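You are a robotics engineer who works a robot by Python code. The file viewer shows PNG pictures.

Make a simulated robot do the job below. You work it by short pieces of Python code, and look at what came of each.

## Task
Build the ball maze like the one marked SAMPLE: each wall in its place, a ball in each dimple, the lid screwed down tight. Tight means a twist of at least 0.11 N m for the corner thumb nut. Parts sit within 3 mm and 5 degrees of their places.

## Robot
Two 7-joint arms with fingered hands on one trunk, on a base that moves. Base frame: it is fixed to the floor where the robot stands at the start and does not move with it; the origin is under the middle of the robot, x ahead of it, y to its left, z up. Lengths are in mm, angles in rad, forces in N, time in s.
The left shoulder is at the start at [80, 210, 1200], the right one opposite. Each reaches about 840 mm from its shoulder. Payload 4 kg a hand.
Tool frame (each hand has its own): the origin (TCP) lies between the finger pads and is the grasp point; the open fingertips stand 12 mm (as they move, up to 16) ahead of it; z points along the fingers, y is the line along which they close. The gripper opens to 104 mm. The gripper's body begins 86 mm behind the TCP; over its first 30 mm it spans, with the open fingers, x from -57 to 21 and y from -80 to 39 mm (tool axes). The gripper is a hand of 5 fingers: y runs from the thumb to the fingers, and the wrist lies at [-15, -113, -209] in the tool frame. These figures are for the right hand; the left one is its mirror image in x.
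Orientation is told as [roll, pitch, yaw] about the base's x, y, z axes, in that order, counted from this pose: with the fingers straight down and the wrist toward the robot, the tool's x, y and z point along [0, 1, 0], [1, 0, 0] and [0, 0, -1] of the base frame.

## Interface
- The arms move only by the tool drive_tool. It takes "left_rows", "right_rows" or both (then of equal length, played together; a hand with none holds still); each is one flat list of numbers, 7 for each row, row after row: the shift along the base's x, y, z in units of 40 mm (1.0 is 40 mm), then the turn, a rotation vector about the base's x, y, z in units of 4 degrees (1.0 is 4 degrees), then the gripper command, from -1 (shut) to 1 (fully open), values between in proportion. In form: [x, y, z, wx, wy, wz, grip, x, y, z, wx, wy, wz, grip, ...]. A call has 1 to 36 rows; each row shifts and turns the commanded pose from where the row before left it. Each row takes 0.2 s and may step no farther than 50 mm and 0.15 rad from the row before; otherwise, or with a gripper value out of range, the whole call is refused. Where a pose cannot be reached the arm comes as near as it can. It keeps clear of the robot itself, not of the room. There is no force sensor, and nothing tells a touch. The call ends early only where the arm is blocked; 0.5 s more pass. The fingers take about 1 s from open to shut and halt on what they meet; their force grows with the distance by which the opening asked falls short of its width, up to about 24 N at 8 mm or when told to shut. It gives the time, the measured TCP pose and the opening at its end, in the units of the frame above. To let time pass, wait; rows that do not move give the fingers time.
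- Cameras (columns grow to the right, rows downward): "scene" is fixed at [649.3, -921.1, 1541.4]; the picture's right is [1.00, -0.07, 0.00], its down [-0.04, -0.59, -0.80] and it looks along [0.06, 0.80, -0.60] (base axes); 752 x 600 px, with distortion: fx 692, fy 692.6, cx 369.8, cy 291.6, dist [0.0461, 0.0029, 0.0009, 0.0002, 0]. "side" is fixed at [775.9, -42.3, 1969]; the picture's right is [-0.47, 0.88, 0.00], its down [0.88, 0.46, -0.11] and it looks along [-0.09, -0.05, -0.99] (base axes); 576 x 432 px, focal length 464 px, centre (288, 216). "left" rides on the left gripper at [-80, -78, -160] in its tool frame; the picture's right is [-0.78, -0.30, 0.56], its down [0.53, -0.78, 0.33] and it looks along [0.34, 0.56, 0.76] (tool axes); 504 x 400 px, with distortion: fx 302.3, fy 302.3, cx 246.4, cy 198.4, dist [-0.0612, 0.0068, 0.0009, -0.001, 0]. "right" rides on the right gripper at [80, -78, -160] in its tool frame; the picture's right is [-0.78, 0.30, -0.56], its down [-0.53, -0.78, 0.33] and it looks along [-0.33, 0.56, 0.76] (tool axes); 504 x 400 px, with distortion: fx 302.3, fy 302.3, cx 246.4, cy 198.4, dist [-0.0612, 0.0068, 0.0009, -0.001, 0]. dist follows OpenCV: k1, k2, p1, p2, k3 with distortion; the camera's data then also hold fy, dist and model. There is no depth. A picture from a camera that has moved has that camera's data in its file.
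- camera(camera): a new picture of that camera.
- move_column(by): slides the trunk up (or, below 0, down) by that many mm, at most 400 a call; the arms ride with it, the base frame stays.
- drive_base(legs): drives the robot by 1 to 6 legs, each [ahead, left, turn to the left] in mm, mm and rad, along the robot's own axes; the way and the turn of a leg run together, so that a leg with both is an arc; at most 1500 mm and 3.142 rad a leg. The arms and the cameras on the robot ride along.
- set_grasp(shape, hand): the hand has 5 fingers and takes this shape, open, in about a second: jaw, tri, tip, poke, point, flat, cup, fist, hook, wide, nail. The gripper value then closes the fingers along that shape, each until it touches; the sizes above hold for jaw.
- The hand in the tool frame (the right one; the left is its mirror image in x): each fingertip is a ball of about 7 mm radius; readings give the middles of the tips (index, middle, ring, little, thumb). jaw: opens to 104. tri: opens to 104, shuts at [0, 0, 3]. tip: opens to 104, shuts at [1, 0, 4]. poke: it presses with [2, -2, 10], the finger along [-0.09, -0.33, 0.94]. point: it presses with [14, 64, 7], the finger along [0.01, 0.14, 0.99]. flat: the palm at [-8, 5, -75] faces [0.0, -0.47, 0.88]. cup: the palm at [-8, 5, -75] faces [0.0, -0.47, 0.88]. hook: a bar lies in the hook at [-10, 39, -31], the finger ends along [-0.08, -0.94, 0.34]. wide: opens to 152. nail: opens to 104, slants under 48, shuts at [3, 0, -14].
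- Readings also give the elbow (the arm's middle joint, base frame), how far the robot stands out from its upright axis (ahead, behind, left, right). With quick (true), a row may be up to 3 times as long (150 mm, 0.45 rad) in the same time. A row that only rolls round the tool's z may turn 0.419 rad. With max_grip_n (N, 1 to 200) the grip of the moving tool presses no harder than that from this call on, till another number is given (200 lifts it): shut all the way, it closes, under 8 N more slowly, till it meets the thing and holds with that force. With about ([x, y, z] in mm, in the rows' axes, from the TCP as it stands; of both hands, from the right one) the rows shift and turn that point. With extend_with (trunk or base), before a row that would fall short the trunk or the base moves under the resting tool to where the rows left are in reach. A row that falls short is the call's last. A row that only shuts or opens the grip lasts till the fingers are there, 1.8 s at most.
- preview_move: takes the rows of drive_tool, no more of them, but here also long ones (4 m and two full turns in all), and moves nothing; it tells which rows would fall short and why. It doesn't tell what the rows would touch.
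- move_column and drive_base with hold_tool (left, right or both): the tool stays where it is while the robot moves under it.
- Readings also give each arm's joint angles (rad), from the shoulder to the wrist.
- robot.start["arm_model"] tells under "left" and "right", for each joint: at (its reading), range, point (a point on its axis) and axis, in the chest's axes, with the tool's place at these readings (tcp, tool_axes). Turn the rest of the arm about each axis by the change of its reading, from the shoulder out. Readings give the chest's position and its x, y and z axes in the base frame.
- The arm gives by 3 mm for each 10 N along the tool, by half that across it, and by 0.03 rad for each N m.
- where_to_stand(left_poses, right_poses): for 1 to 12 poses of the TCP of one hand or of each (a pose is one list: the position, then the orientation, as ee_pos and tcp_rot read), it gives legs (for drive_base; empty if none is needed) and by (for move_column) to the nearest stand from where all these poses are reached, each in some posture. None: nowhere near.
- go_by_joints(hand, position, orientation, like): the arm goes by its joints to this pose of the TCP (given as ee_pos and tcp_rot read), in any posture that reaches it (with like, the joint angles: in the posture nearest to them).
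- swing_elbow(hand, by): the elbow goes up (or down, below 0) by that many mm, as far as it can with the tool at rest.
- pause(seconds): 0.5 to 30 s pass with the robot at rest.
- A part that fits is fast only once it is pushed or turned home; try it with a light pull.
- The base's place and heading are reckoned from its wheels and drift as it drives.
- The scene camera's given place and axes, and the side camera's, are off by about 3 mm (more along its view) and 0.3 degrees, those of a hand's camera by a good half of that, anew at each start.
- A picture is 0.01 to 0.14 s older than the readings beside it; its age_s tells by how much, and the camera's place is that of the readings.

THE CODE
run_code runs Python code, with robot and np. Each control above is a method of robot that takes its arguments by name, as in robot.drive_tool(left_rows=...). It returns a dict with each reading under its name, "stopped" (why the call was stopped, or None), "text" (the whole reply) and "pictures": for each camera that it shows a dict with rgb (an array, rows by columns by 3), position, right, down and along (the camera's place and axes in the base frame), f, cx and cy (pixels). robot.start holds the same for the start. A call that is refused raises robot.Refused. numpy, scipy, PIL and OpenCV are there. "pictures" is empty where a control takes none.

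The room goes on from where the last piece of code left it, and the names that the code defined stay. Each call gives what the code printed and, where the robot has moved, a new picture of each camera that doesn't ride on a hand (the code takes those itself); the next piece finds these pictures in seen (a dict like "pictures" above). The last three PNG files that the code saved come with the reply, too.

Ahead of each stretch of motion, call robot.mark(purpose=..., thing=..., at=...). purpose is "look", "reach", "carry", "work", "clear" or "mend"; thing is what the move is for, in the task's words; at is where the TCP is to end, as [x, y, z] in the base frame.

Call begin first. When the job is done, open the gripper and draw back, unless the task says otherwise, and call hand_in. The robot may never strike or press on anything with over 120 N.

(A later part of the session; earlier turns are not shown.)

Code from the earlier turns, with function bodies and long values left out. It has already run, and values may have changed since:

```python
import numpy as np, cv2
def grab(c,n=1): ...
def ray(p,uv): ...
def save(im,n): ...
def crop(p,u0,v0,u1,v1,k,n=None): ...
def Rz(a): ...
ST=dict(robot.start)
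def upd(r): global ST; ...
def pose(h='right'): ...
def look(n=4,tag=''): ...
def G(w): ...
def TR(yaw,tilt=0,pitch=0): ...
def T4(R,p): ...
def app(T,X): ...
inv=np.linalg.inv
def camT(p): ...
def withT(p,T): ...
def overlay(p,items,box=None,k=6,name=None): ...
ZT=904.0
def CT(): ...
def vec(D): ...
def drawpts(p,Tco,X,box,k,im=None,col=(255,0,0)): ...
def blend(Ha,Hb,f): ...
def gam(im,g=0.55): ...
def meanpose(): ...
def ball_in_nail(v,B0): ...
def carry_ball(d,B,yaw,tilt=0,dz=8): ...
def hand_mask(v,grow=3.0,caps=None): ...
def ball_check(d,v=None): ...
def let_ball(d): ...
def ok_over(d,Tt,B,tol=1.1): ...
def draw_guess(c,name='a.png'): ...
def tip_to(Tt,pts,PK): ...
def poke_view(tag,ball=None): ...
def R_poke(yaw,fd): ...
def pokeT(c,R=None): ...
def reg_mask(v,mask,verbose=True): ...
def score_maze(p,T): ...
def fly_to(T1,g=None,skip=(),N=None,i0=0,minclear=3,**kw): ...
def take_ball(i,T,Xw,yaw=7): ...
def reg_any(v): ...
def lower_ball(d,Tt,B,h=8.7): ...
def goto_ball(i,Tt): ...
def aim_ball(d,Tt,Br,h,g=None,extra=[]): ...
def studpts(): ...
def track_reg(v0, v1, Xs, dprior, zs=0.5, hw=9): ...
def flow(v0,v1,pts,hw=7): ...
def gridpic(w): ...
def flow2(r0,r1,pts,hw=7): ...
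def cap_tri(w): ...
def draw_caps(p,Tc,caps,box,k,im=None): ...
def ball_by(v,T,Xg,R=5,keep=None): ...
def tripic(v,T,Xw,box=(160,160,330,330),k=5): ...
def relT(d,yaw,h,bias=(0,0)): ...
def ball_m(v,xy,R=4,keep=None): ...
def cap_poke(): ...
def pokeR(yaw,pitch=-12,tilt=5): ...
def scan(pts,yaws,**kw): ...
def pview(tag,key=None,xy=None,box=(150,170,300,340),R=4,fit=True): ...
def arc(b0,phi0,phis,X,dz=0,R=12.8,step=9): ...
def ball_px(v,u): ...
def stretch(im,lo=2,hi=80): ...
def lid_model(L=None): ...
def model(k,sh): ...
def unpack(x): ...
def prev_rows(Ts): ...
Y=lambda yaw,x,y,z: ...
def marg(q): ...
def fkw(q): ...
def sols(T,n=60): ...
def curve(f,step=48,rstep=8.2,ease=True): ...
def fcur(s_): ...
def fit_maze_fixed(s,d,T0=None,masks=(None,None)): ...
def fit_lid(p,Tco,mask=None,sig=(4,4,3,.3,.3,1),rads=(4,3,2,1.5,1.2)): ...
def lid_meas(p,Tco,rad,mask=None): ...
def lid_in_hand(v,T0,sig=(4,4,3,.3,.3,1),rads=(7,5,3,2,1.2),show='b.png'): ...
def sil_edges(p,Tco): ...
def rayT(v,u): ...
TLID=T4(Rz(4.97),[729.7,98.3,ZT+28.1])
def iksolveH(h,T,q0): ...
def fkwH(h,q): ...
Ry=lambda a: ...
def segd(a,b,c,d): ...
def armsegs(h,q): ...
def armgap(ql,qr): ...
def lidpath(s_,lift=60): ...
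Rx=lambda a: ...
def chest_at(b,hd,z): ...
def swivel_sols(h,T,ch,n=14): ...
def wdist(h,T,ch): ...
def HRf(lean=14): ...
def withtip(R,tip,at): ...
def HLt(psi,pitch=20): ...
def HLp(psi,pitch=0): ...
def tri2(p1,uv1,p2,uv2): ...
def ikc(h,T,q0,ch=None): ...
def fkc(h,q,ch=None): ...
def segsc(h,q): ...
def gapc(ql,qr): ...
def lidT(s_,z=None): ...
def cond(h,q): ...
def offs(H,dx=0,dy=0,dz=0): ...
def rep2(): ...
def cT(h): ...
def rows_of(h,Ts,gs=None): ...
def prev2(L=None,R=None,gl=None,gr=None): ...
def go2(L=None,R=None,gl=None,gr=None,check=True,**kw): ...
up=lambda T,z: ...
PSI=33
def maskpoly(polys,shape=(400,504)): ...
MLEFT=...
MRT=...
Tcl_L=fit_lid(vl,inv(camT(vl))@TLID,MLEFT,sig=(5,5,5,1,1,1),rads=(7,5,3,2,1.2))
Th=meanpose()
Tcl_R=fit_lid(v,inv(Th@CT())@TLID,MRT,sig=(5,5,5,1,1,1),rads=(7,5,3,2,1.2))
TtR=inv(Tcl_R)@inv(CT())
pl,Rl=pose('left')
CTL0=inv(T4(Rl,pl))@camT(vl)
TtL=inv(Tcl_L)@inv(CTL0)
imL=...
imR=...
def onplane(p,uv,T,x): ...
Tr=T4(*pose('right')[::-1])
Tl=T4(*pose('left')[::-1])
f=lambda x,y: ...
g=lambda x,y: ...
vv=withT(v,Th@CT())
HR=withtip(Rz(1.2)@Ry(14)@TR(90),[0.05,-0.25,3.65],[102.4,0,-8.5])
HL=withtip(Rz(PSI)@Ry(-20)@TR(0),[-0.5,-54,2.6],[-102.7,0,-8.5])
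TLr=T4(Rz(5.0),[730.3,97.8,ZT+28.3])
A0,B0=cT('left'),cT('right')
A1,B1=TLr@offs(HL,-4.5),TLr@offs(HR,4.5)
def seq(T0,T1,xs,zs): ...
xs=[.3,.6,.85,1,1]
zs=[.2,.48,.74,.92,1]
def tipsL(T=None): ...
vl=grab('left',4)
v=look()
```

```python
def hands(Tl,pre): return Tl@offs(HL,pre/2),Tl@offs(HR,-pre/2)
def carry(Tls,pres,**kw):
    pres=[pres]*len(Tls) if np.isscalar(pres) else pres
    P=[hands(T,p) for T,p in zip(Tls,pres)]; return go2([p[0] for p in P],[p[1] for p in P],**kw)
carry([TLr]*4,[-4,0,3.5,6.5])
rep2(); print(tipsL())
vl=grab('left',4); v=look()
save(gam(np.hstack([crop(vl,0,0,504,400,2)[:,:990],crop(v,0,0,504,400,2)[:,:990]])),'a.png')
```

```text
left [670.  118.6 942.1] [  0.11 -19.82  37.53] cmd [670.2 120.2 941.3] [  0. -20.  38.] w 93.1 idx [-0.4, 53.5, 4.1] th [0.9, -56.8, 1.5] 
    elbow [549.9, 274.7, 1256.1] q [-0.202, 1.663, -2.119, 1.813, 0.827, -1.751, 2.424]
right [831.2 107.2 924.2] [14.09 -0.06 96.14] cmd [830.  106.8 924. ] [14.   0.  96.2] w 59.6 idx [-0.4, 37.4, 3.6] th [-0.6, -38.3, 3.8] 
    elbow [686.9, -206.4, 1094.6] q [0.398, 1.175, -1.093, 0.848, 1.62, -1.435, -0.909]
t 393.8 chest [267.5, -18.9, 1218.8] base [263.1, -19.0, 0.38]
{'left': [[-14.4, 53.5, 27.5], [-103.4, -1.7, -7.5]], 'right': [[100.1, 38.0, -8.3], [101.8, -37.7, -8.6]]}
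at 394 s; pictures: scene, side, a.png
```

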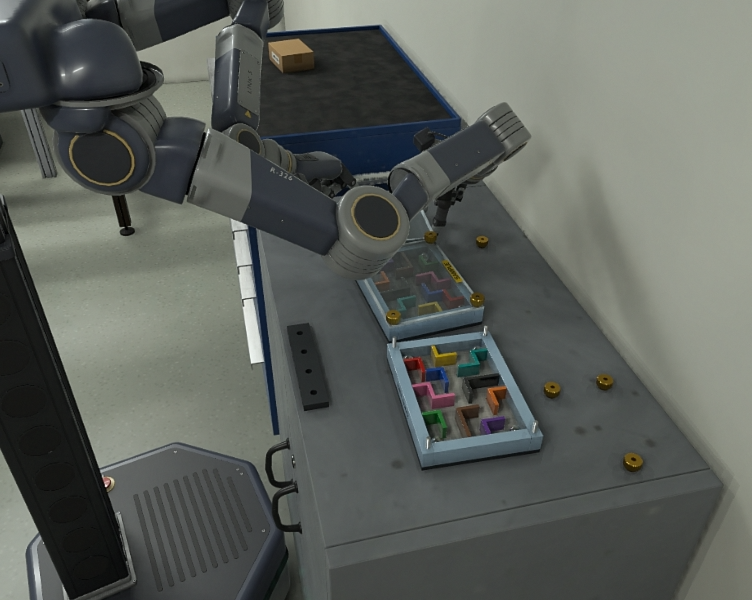

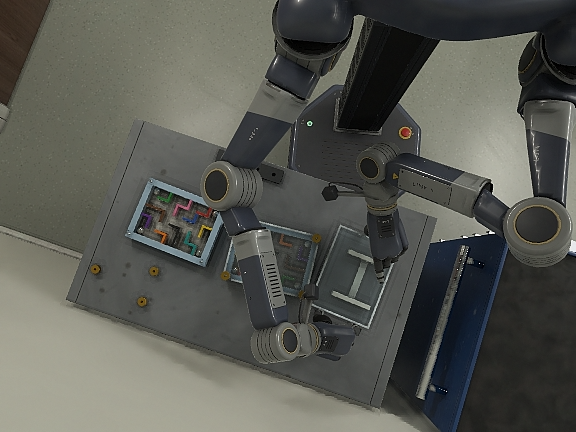

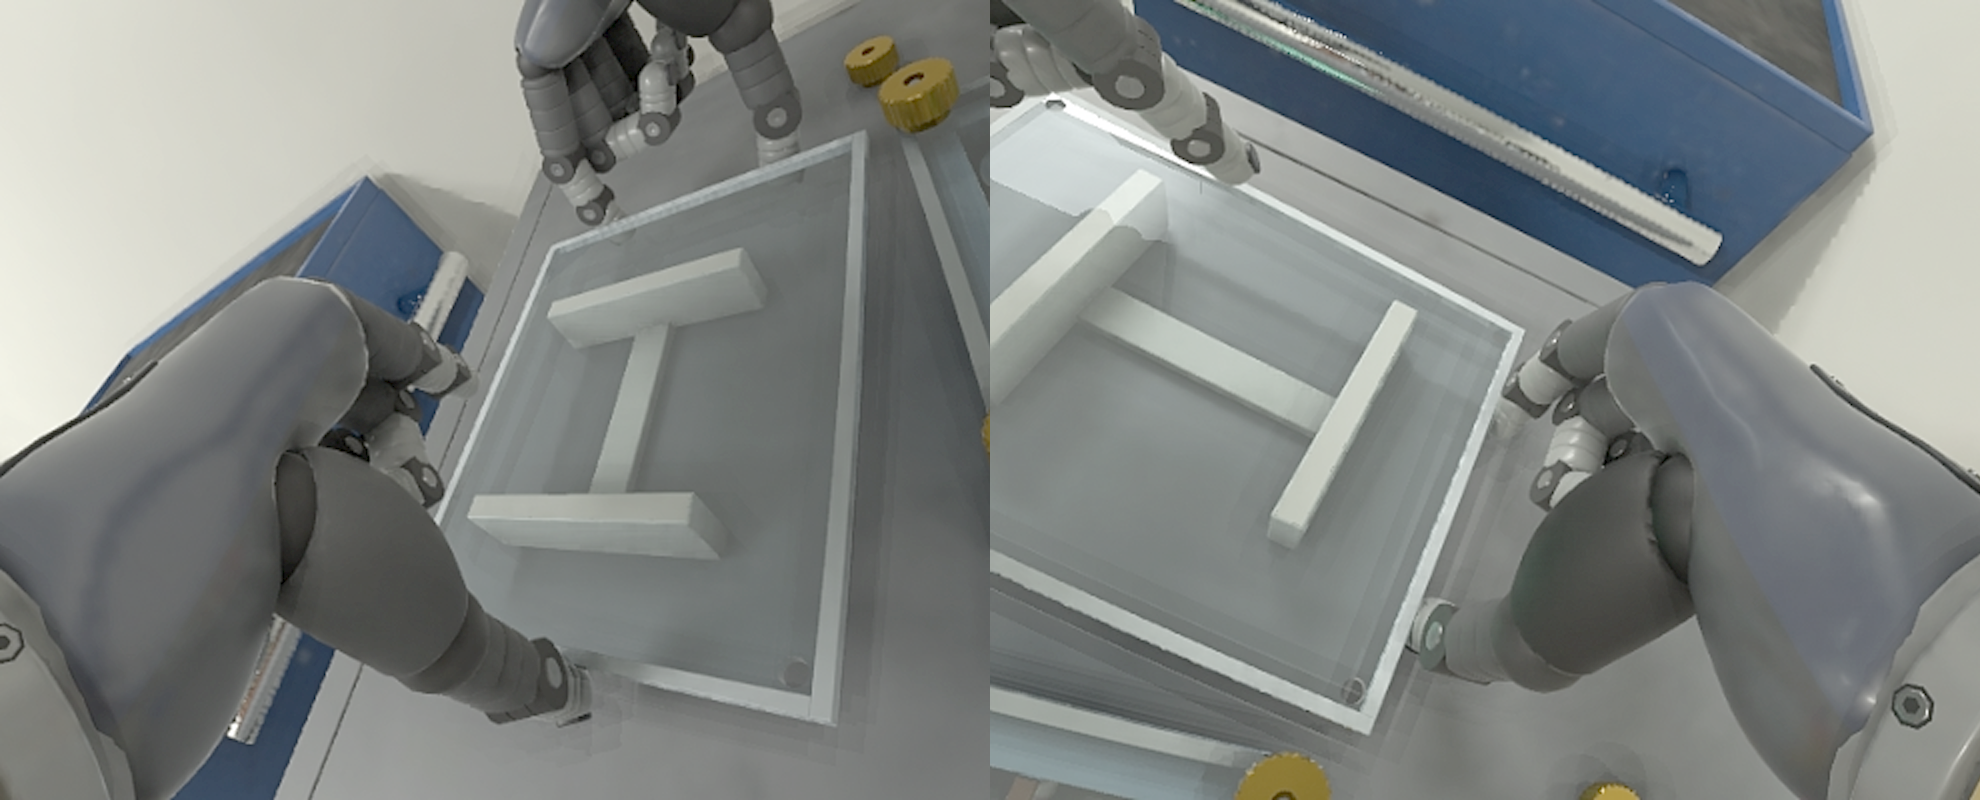

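```python
robot.mark(purpose='carry',thing='lid',at=[float(x) for x in (lidT(1,0)@HR)[:3,3]])
carry([up(TLr,z) for z in (1,3.5,7,12)],[8,8.5,8.5,8.5])
TLc=up(TLr,12)
rep2(); print(tipsL(TLc))
def meas_lid(Tg,show='a.png',rads=(7,5,3,2,1.2),sig=(5,5,5,2,2,2)):
    global vl,v
    vl=grab('left',4); v=look(); Th=meanpose()
    cl=fit_lid(vl,inv(camT(vl))@Tg,MLEFT,sig=sig,rads=rads); cr=fit_lid(v,inv(Th@CT())@Tg,MRT,sig=sig,rads=rads)
    print('L',vec(camT(vl)@cl).round(2),'R',vec(Th@CT()@cr).round(2))
    print('left tip in lid',app(inv(cl)@inv(CTL0),np.array(ST['left_fingertips']))[4].round(1),'right',app(inv(cr)@inv(CT()),np.array(ST['right_fingertips']))[[0,4]].round(1).tolist())
    if show: save(gam(np.hstack([overlay(vl,[(cl,lid_model())],(200,0,504,400),3),overlay(v,[(cr,lid_model())],(0,0,304,400),3)])),show)
    return cl,cr
cl,cr=meas_lid(TLc)
```

```text
left [670.2 116.7 951.4] [  0.4  -19.71  37.41] cmd [671.2 120.3 953.3] [  0. -20.  38.] w 92.0 idx [-0.4, 53.5, 4.1] th [0.1, -56.6, 2.4] 
    elbow [547.6, 276.2, 1264.5] q [-0.194, 1.686, -2.093, 1.827, 0.845, -1.759, 2.402]
right [830.1 108.1 935.8] [14.04  0.06 95.86] cmd [829.  106.7 936. ] [14.   0.  96.2] w 40.2 idx [-0.4, 25.0, 2.1] th [1.7, -22.8, 1.6] 
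    elbow [689.4, -210.5, 1096.9] q [0.405, 1.189, -1.084, 0.869, 1.618, -1.449, -0.883]
t 395.1 chest [267.5, -18.9, 1218.8] base [263.1, -19.0, 0.38]
{'left': [[-14.3, 51.5, 24.6], [-102.6, -4.0, -10.9]], 'right': [[99.8, 26.6, -7.3], [98.6, -21.3, -6.3]]}
 lid fit [ 1.87  1.92 -8.54 11.55 -0.87  0.12] sd [0.11 0.05 0.25 0.13 0.13 0.03] n 459 mad 0.21
 lid fit [-0.69  2.76 -0.69  3.94 -2.97  0.9 ] sd [0.14 0.05 0.82 0.68 0.14 0.11] n 336 mad 0.22
L [731.99  99.88 932.4   11.59  -0.37   5.1 ] R [729.38 100.49 940.25   4.06  -2.8    5.9 ]
left tip in lid [-103.6   -5.3    0.5] right [[100.2, 21.0, -13.2], [98.4, -26.6, -8.9]]
at 396 s; pictures: scene, side, a.png
```

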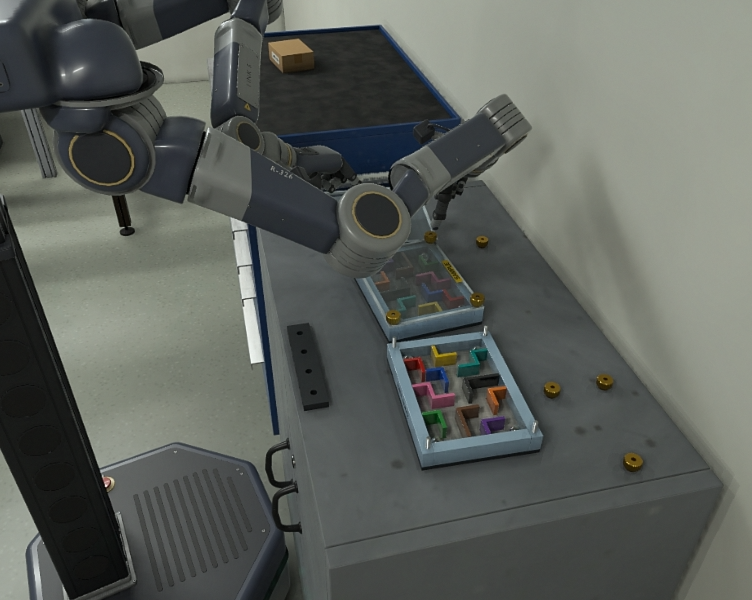

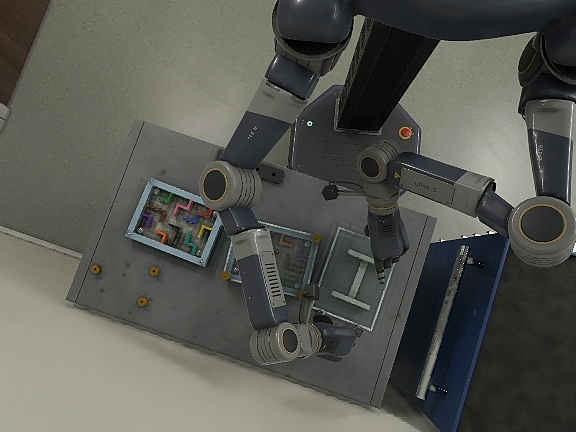

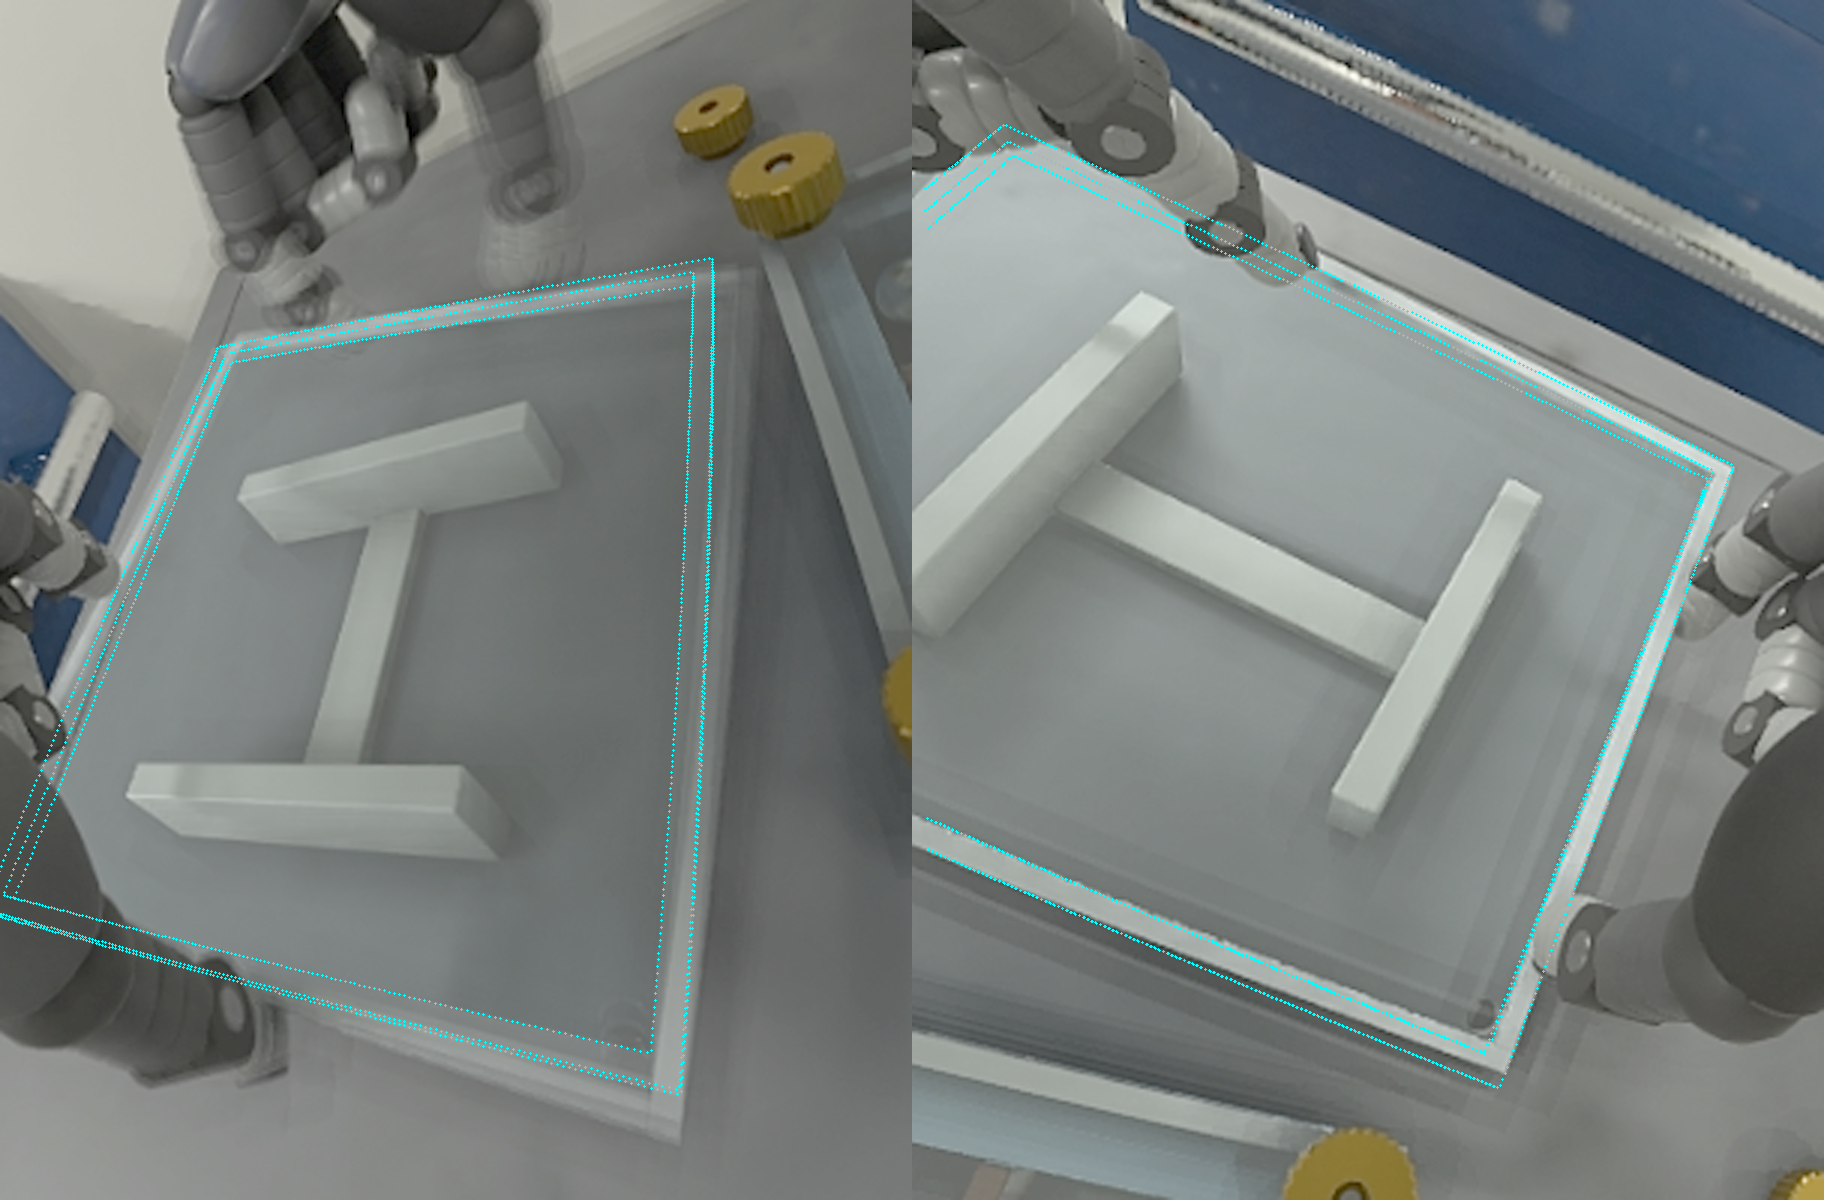

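```python
r=robot.camera(camera='left'); print(r.keys()); print(r['text'][:1500])
vl=r['pictures']['left']; v=grab('right',1)
save(gam(np.hstack([crop(vl,0,0,504,400,2)[:,:990],crop(v,0,0,504,400,2)[:,:990]])),'a.png')
```

```text
dict_keys(['stopped', 'text', 'taken', 'pictures'])
taken
at 396 s; pictures: a.png
```

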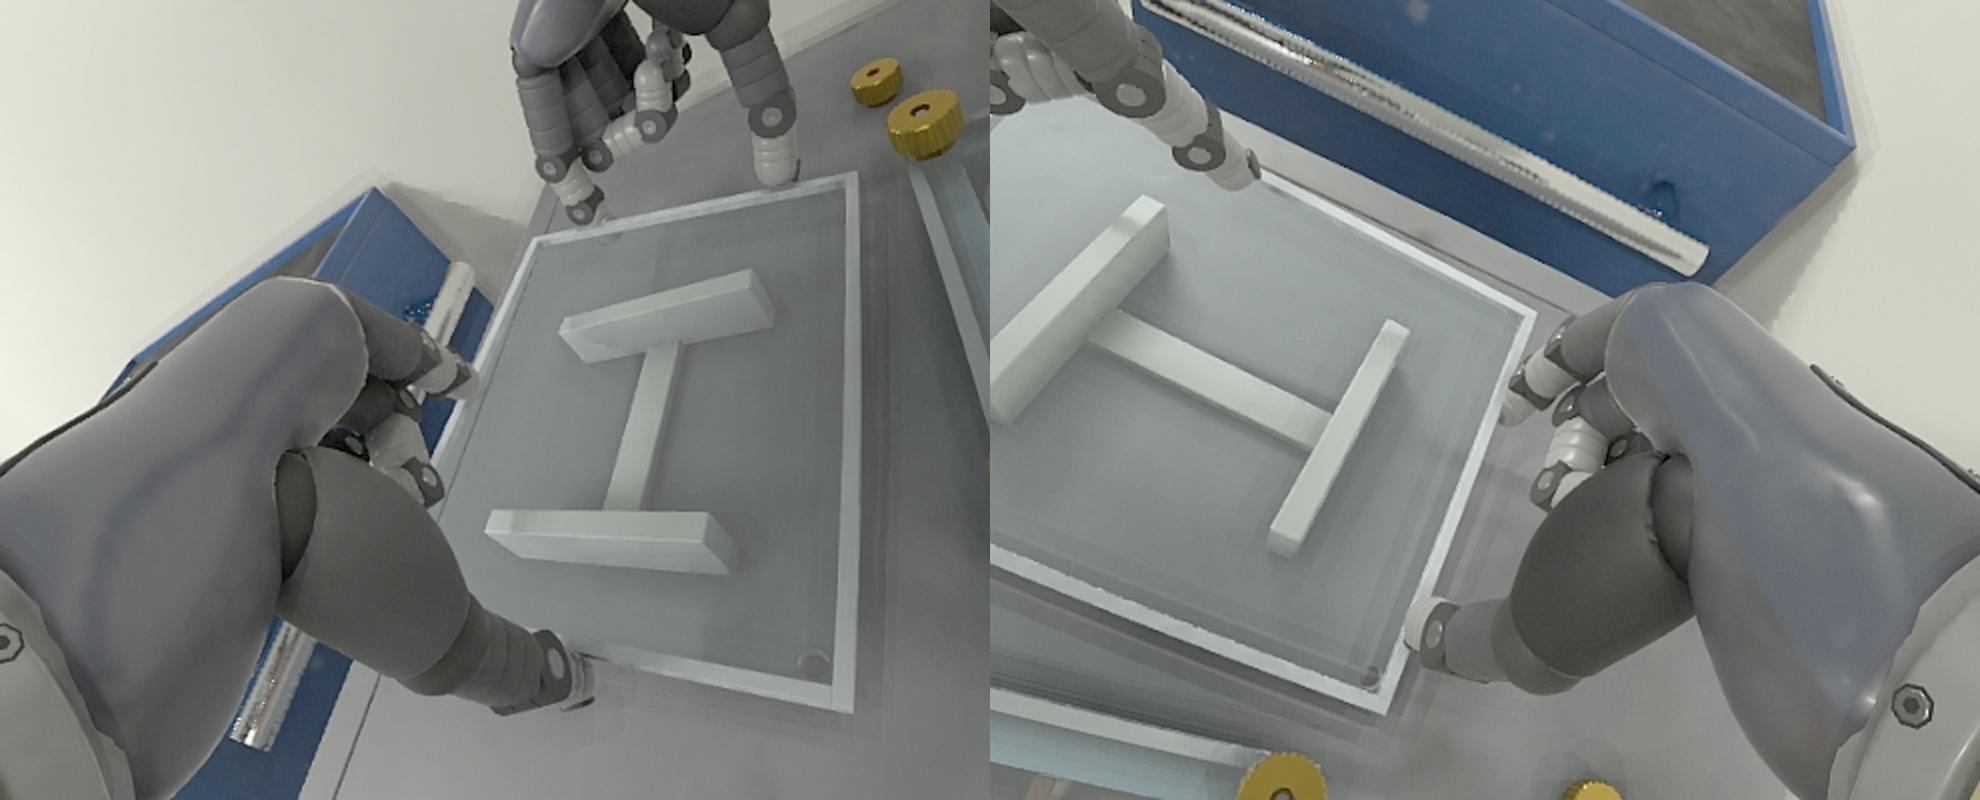

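```python
robot.mark(purpose='mend',thing='lid',at=[float(x) for x in hands(TLr,-12)[1][:3,3]])
Tls=[up(TLr,z) for z in (12,11.5,11,10,9,8,6,3,0)]; pres=[5,2,0,-2.5,-6,-10,-13,-13,-13]
carry(Tls,pres,gr=[G(60)]*5+[G(70),G(85),1,1],gl=[G(92)]*9)
upd(robot.pause(seconds=0.5))
rep2(); print(tipsL())
cl,cr=meas_lid(TLr)
```

```text
left [662.2 116.5 941.1] [  0.11 -19.88  37.76] cmd [660.5 119.4 941.3] [  0. -20.  38.] w 95.3 idx [-0.4, 53.5, 4.1] th [-0.1, -54.0, 3.5] 
    elbow [552.4, 270.1, 1255.0] q [-0.215, 1.649, -2.124, 1.827, 0.824, -1.772, 2.45]
right [840.6 109.  923.3] [14.15  0.   96.2 ] cmd [839.7 107.6 924. ] [14.   0.  96.2] w 97.3 idx [-0.4, 57.7, 1.3] th [-0.3, -59.3, 2.3] 
    elbow [691.4, -195.5, 1099.4] q [0.367, 1.185, -1.075, 0.775, 1.618, -1.44, -0.951]
t 398.4 chest [267.2, -18.9, 1222.5] base [263.1, -19.0, 0.38]
{'left': [[-22.5, 52.2, 26.5], [-107.9, -2.3, -9.5]], 'right': [[109.7, 59.2, -7.0], [111.8, -57.7, -7.9]]}
 lid fit [-0.05  0.39  3.51  0.27 -0.19  0.38] sd [0.11 0.08 0.18 0.07 0.08 0.03] n 487 mad 0.13
 lid fit [ 3.12 -0.88 -1.24  1.17 -0.04  0.72] sd [0.06 0.03 0.31 0.25 0.06 0.03] n 630 mad 0.17
L [730.22  98.19 932.45   0.28  -0.18   5.38] R [733.49  97.2  927.69   1.17   0.02   5.72]
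left tip in lid [-108.1   -2.4  -11.3] right [[107.4, 58.1, -6.2], [108.1, -58.9, -4.9]]
at 400 s; pictures: scene, side, a.png
```

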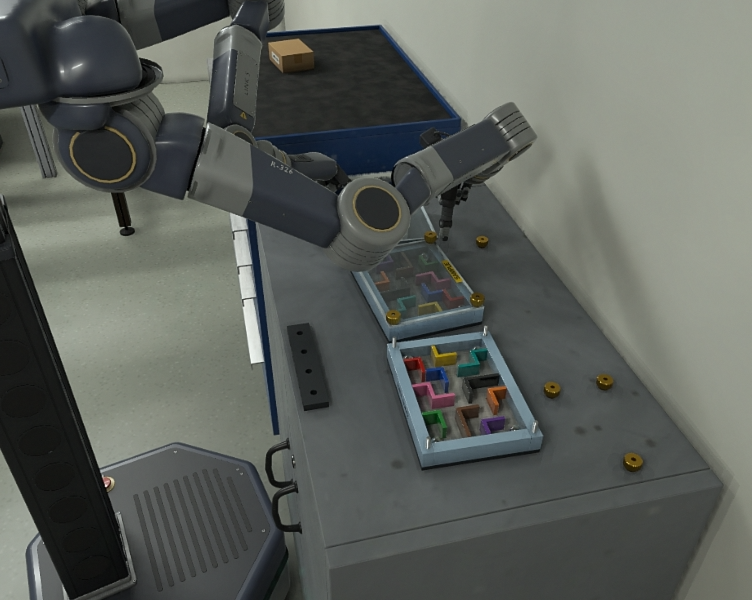

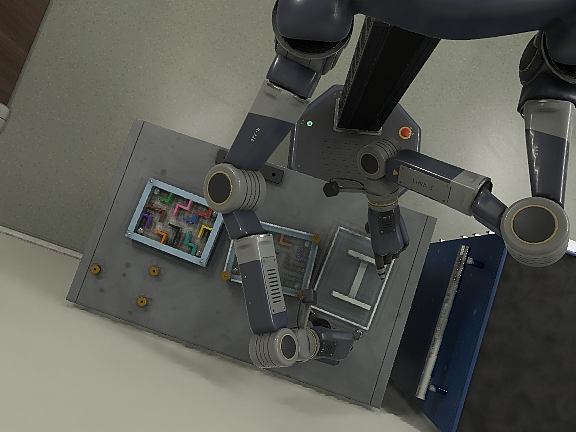

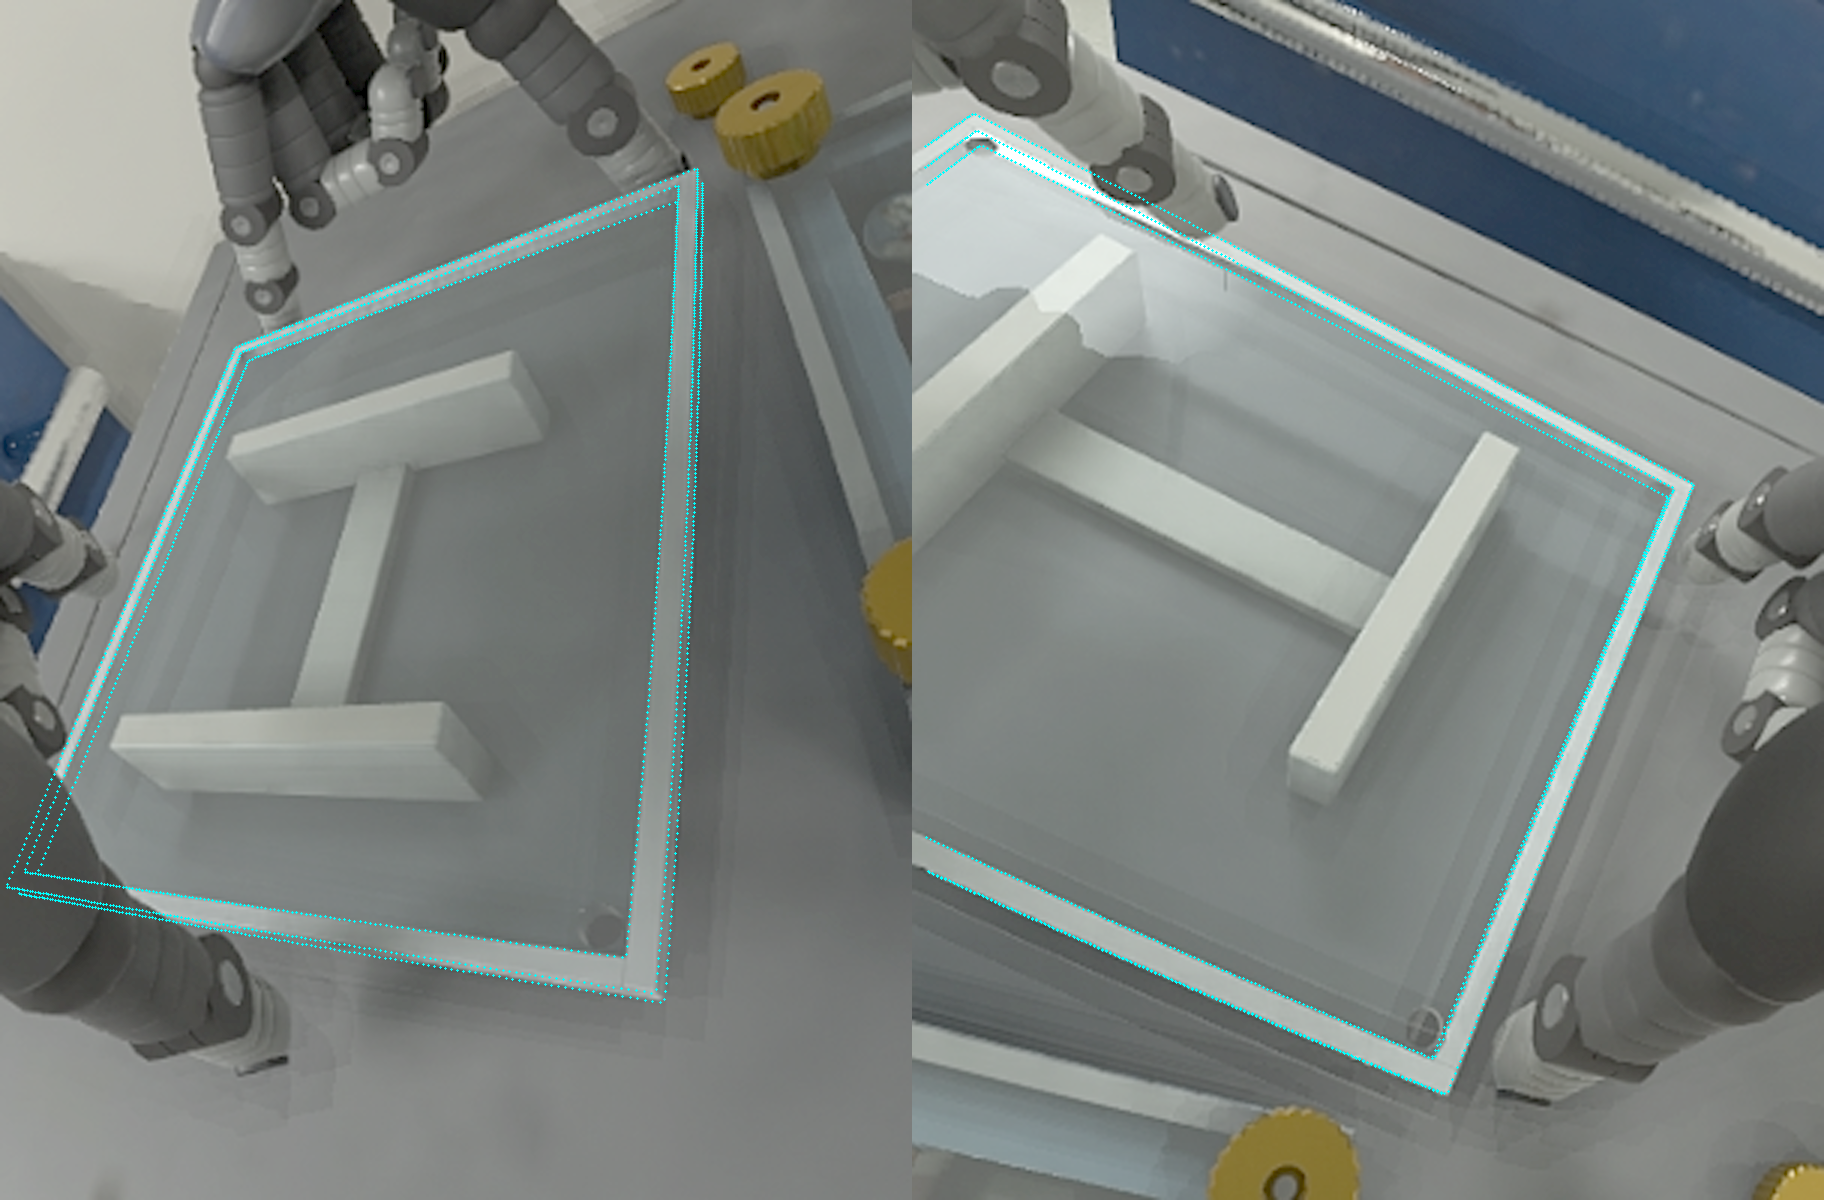

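```python
TLr=T4(Rz(5.55),[731.7,97.7,ZT+28.3])
HR=withtip(Rz(0.4)@Ry(14)@TR(90),[-0.35,-0.8,1.8],[102.0,0,-10.5])
HL=withtip(Rz(PSI)@Ry(-20)@TR(0),[-0.1,-54,3.4],[-102.7,0,-9.0])
robot.mark(purpose='reach',thing='lid',at=[float(x) for x in hands(TLr,8)[1][:3,3]])
carry([TLr]*5,[-8,-3,1.5,5,8])
rep2(); print(tipsL())
upd(robot.pause(seconds=0.5)); rep2()
cl,cr=meas_lid(TLr)
```

```text
left [672.  116.2 942.1] [  0.29 -19.82  38.04] cmd [672.2 119.1 941.6] [ -0.   -20.    38.55] w 93.4 idx [-0.4, 53.5, 4.1] th [1.2, -56.3, 1.5] 
    elbow [549.9, 272.3, 1256.3] q [-0.209, 1.649, -2.117, 1.796, 0.824, -1.754, 2.423]
right [830.1 107.8 919.5] [14.15  0.   96.2 ] cmd [829.3 108.  920.3] [14.    0.   95.95] w 91.6 idx [-1.1, 57.6, 1.9] th [-1.1, -59.3, 2.6] 
    elbow [686.1, -202.0, 1095.1] q [0.391, 1.159, -1.082, 0.84, 1.602, -1.431, -0.92]
t 401.3 chest [267.3, -18.9, 1222.4] base [263.2, -19.0, 0.38]
{'left': [[-13.8, 51.7, 27.4], [-102.5, -3.0, -7.3]], 'right': [[98.9, 58.1, -11.5], [100.0, -58.8, -12.2]]}
left [671.7 117.1 941.7] [  0.4  -19.71  37.99] cmd [672.2 119.1 941.6] [ -0.   -20.    38.55] w 94.5 idx [-0.4, 53.5, 4.1] th [1.1, -56.0, 2.8] 
    elbow [549.9, 272.3, 1256.3] q [-0.209, 1.651, -2.117, 1.798, 0.826, -1.754, 2.421]
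right [830.5 107.7 919.6] [13.98  0.06 96.14] cmd [829.3 108.  920.3] [14.    0.   95.95] w 90.1 idx [-0.5, 56.5, 1.8] th [0.4, -60.7, 1.3] 
    elbow [686.1, -202.0, 1095.1] q [0.391, 1.161, -1.082, 0.838, 1.602, -1.429, -0.92]
t 401.9 chest [267.2, -18.9, 1222.5] base [263.1, -19.0, 0.38]
 lid fit [-2.28  0.59  3.64  1.76 -0.64 -0.06] sd [0.1  0.09 0.22 0.09 0.11 0.03] n 451 mad 0.12
 lid fit [-1.56 -3.62 -2.18  0.56  0.15 -0.29] sd [0.08 0.04 0.29 0.25 0.06 0.04] n 604 mad 0.23
L [729.38  98.07 932.58   1.79  -0.55   5.49] R [730.5   93.95 926.76   0.55   0.18   5.26]
left tip in lid [-99.8  -2.9 -11.1] right [[100.7, 61.0, -8.7], [101.3, -56.2, -7.1]]
at 403 s; pictures: scene, side, a.png
```

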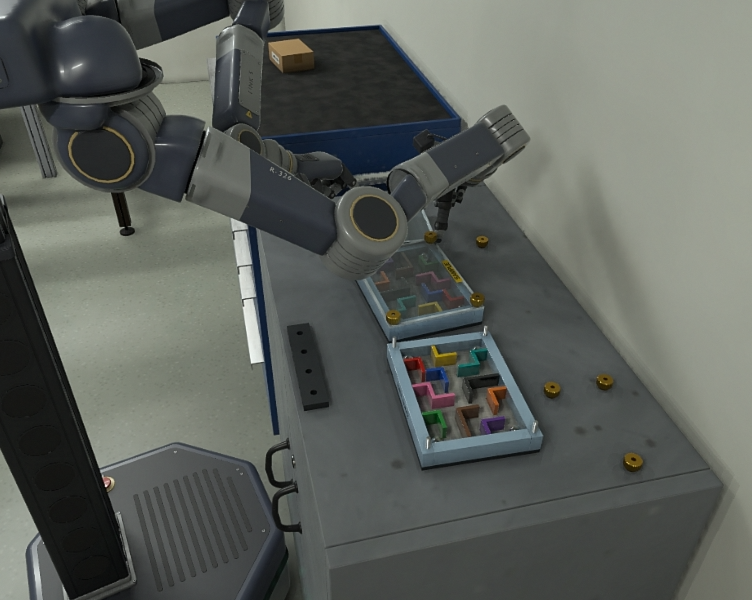

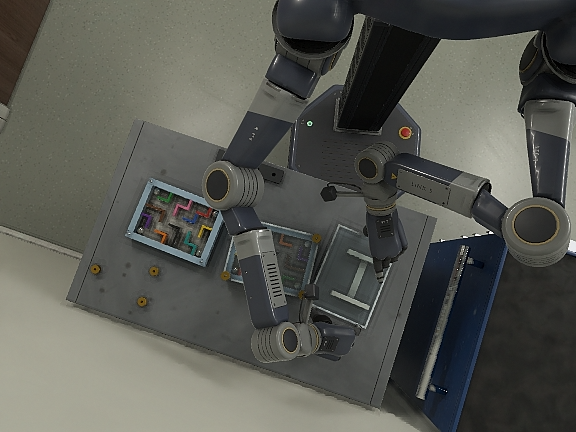

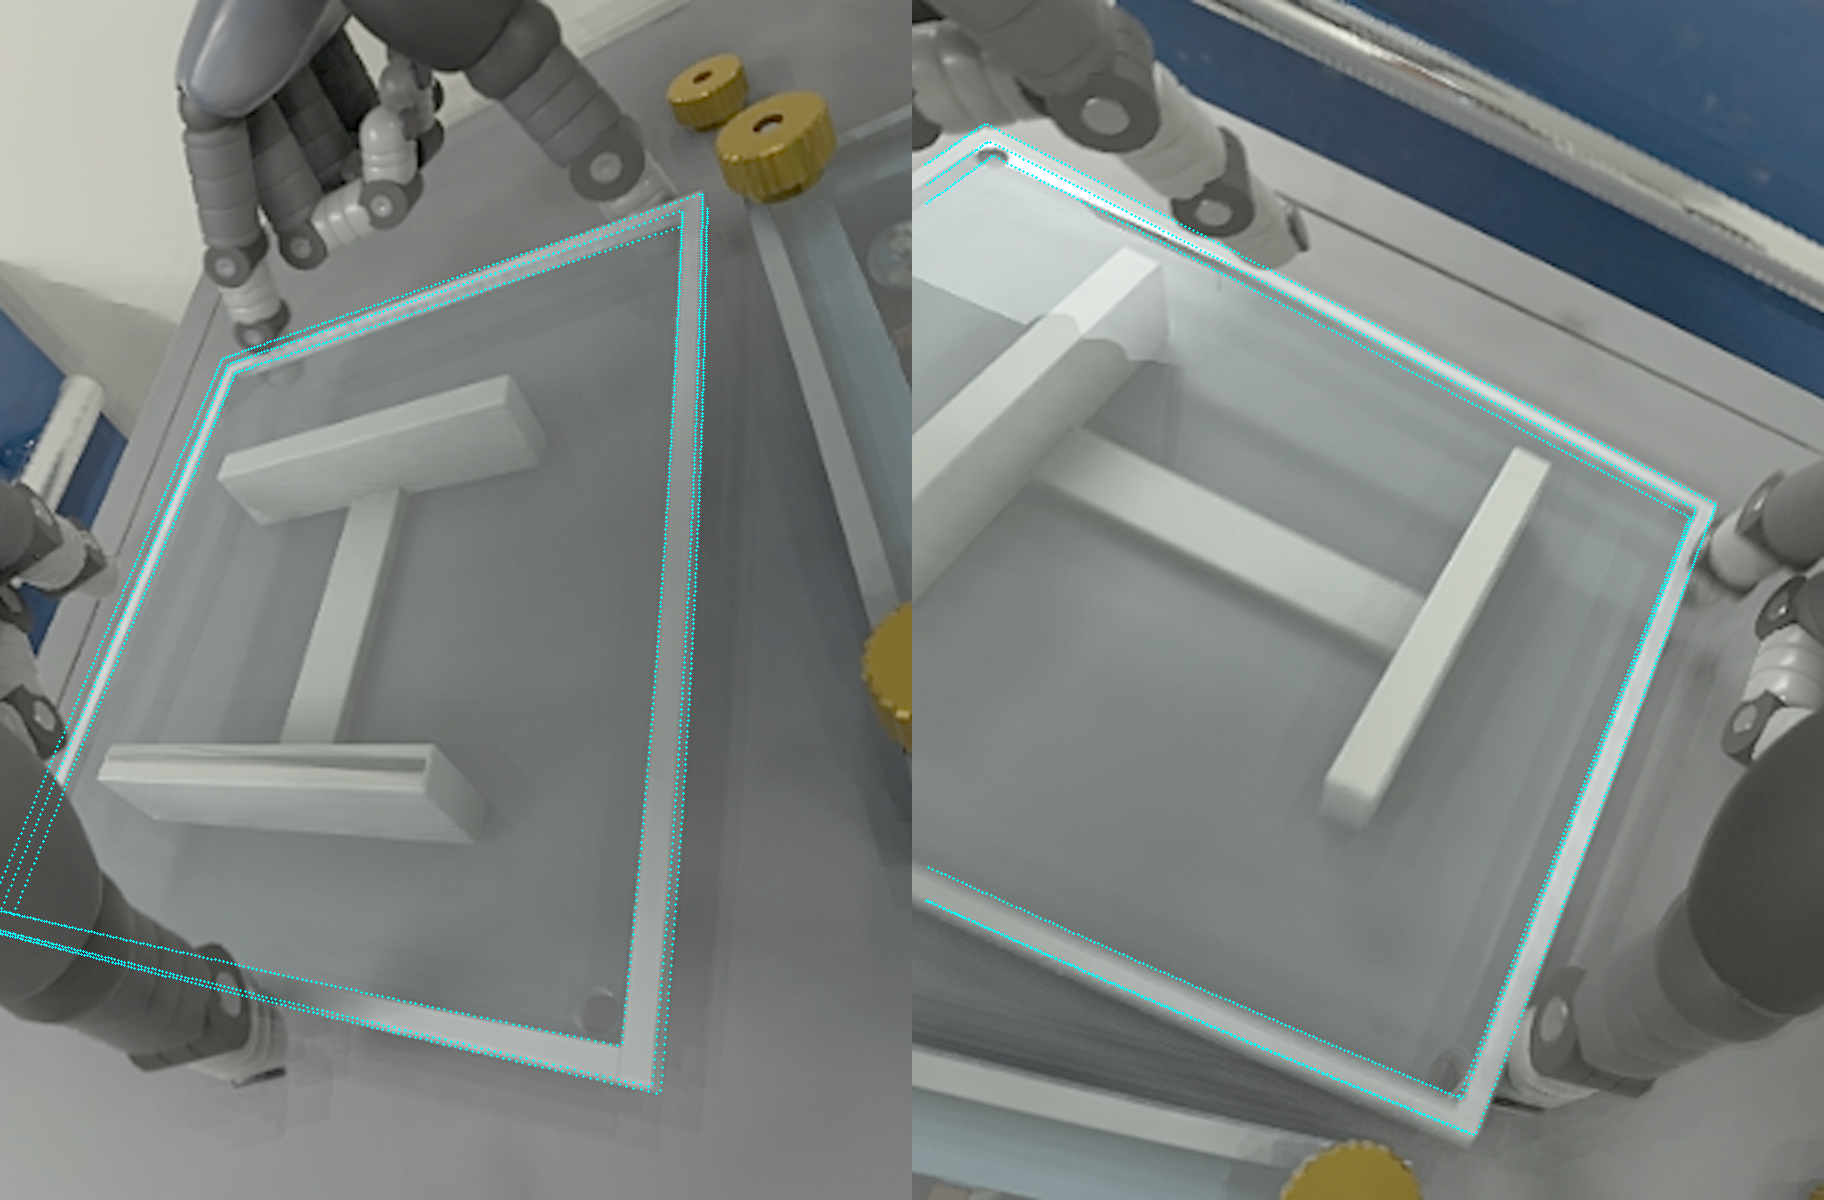

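```python
ims=[]
for i in range(6):
    p_=grab('left',1); ims.append(crop(p_,240,0,460,150,3))
upd(robot.pause(seconds=0.5)); rep2(); print(ST['right_fingertips'])
save(gam(np.vstack([np.hstack(ims[:3]),np.hstack(ims[3:])])),'a.png')
print(ST['text'][:1500])
```

```text
left [670.1 116.1 942. ] [  0.29 -19.6   37.93] cmd [672.2 119.1 941.6] [ -0.   -20.    38.55] w 93.2 idx [-0.4, 53.5, 4.1] th [0.4, -53.6, 3.3] 
    elbow [549.9, 272.3, 1256.3] q [-0.209, 1.649, -2.115, 1.798, 0.826, -1.754, 2.423]
right [832.4 106.7 919.1] [14.09 -0.17 95.51] cmd [829.3 108.  920.3] [14.    0.   95.95] w 85.7 idx [0.0, 49.2, 5.2] th [1.2, -54.9, 0.7] 
    elbow [684.8, -205.4, 1094.2] q [0.393, 1.157, -1.08, 0.84, 1.6, -1.422, -0.915]
t 406.1 chest [267.2, -18.9, 1222.5] base [263.1, -19.0, 0.38]
[[0.0, 49.2, 5.2], [-9.4, -3.6, -47.0], [-24.8, -7.2, -54.9], [-35.7, -8.1, -61.8], [1.2, -54.9, 0.7]]
time: 406.1
left_ee_pos: [670.1, 116.1, 942.0]
left_tcp_rot: [0.005, -0.342, 0.662]
left_grip_width: 93.2
left_shape: tip
left_fingertips: [[-0.4, 53.5, 4.1], [8.0, -4.4, -47.0], [24.9, -7.6, -55.3], [35.7, -8.2, -62.0], [0.4, -53.6, 3.3]]
left_joint angles: [-0.209, 1.649, -2.115, 1.798, 0.826, -1.754, 2.423]
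left_elbow: [549.9, 272.3, 1256.3]
right_ee_pos: [832.4, 106.7, 919.1]
right_tcp_rot: [0.246, -0.003, 1.667]
right_grip_width: 85.7
right_shape: tip
right_fingertips: [[0.0, 49.2, 5.2], [-9.4, -3.6, -47.0], [-24.8, -7.2, -54.9], [-35.7, -8.1, -61.8], [1.2, -54.9, 0.7]]
right_joint angles: [0.393, 1.157, -1.08, 0.84, 1.6, -1.422, -0.915]
right_elbow: [684.8, -205.4, 1094.2]
trunk travel left (down, up): [-595.0, 245.0]
robot x, y, heading: [263.1, -19.0, 0.38]
stands out: [659.0, 270.0, 286.0, 404.0]
chest position: [267.2, -18.9, 1222.5]
chest axes: [[0.9285, 0.3712, -0.0032], [-0.3712, 0.9286, 0.0008], [0.0032, 0.0005, 1.0]]
at 406 s; pictures: scene, side, a.png
```

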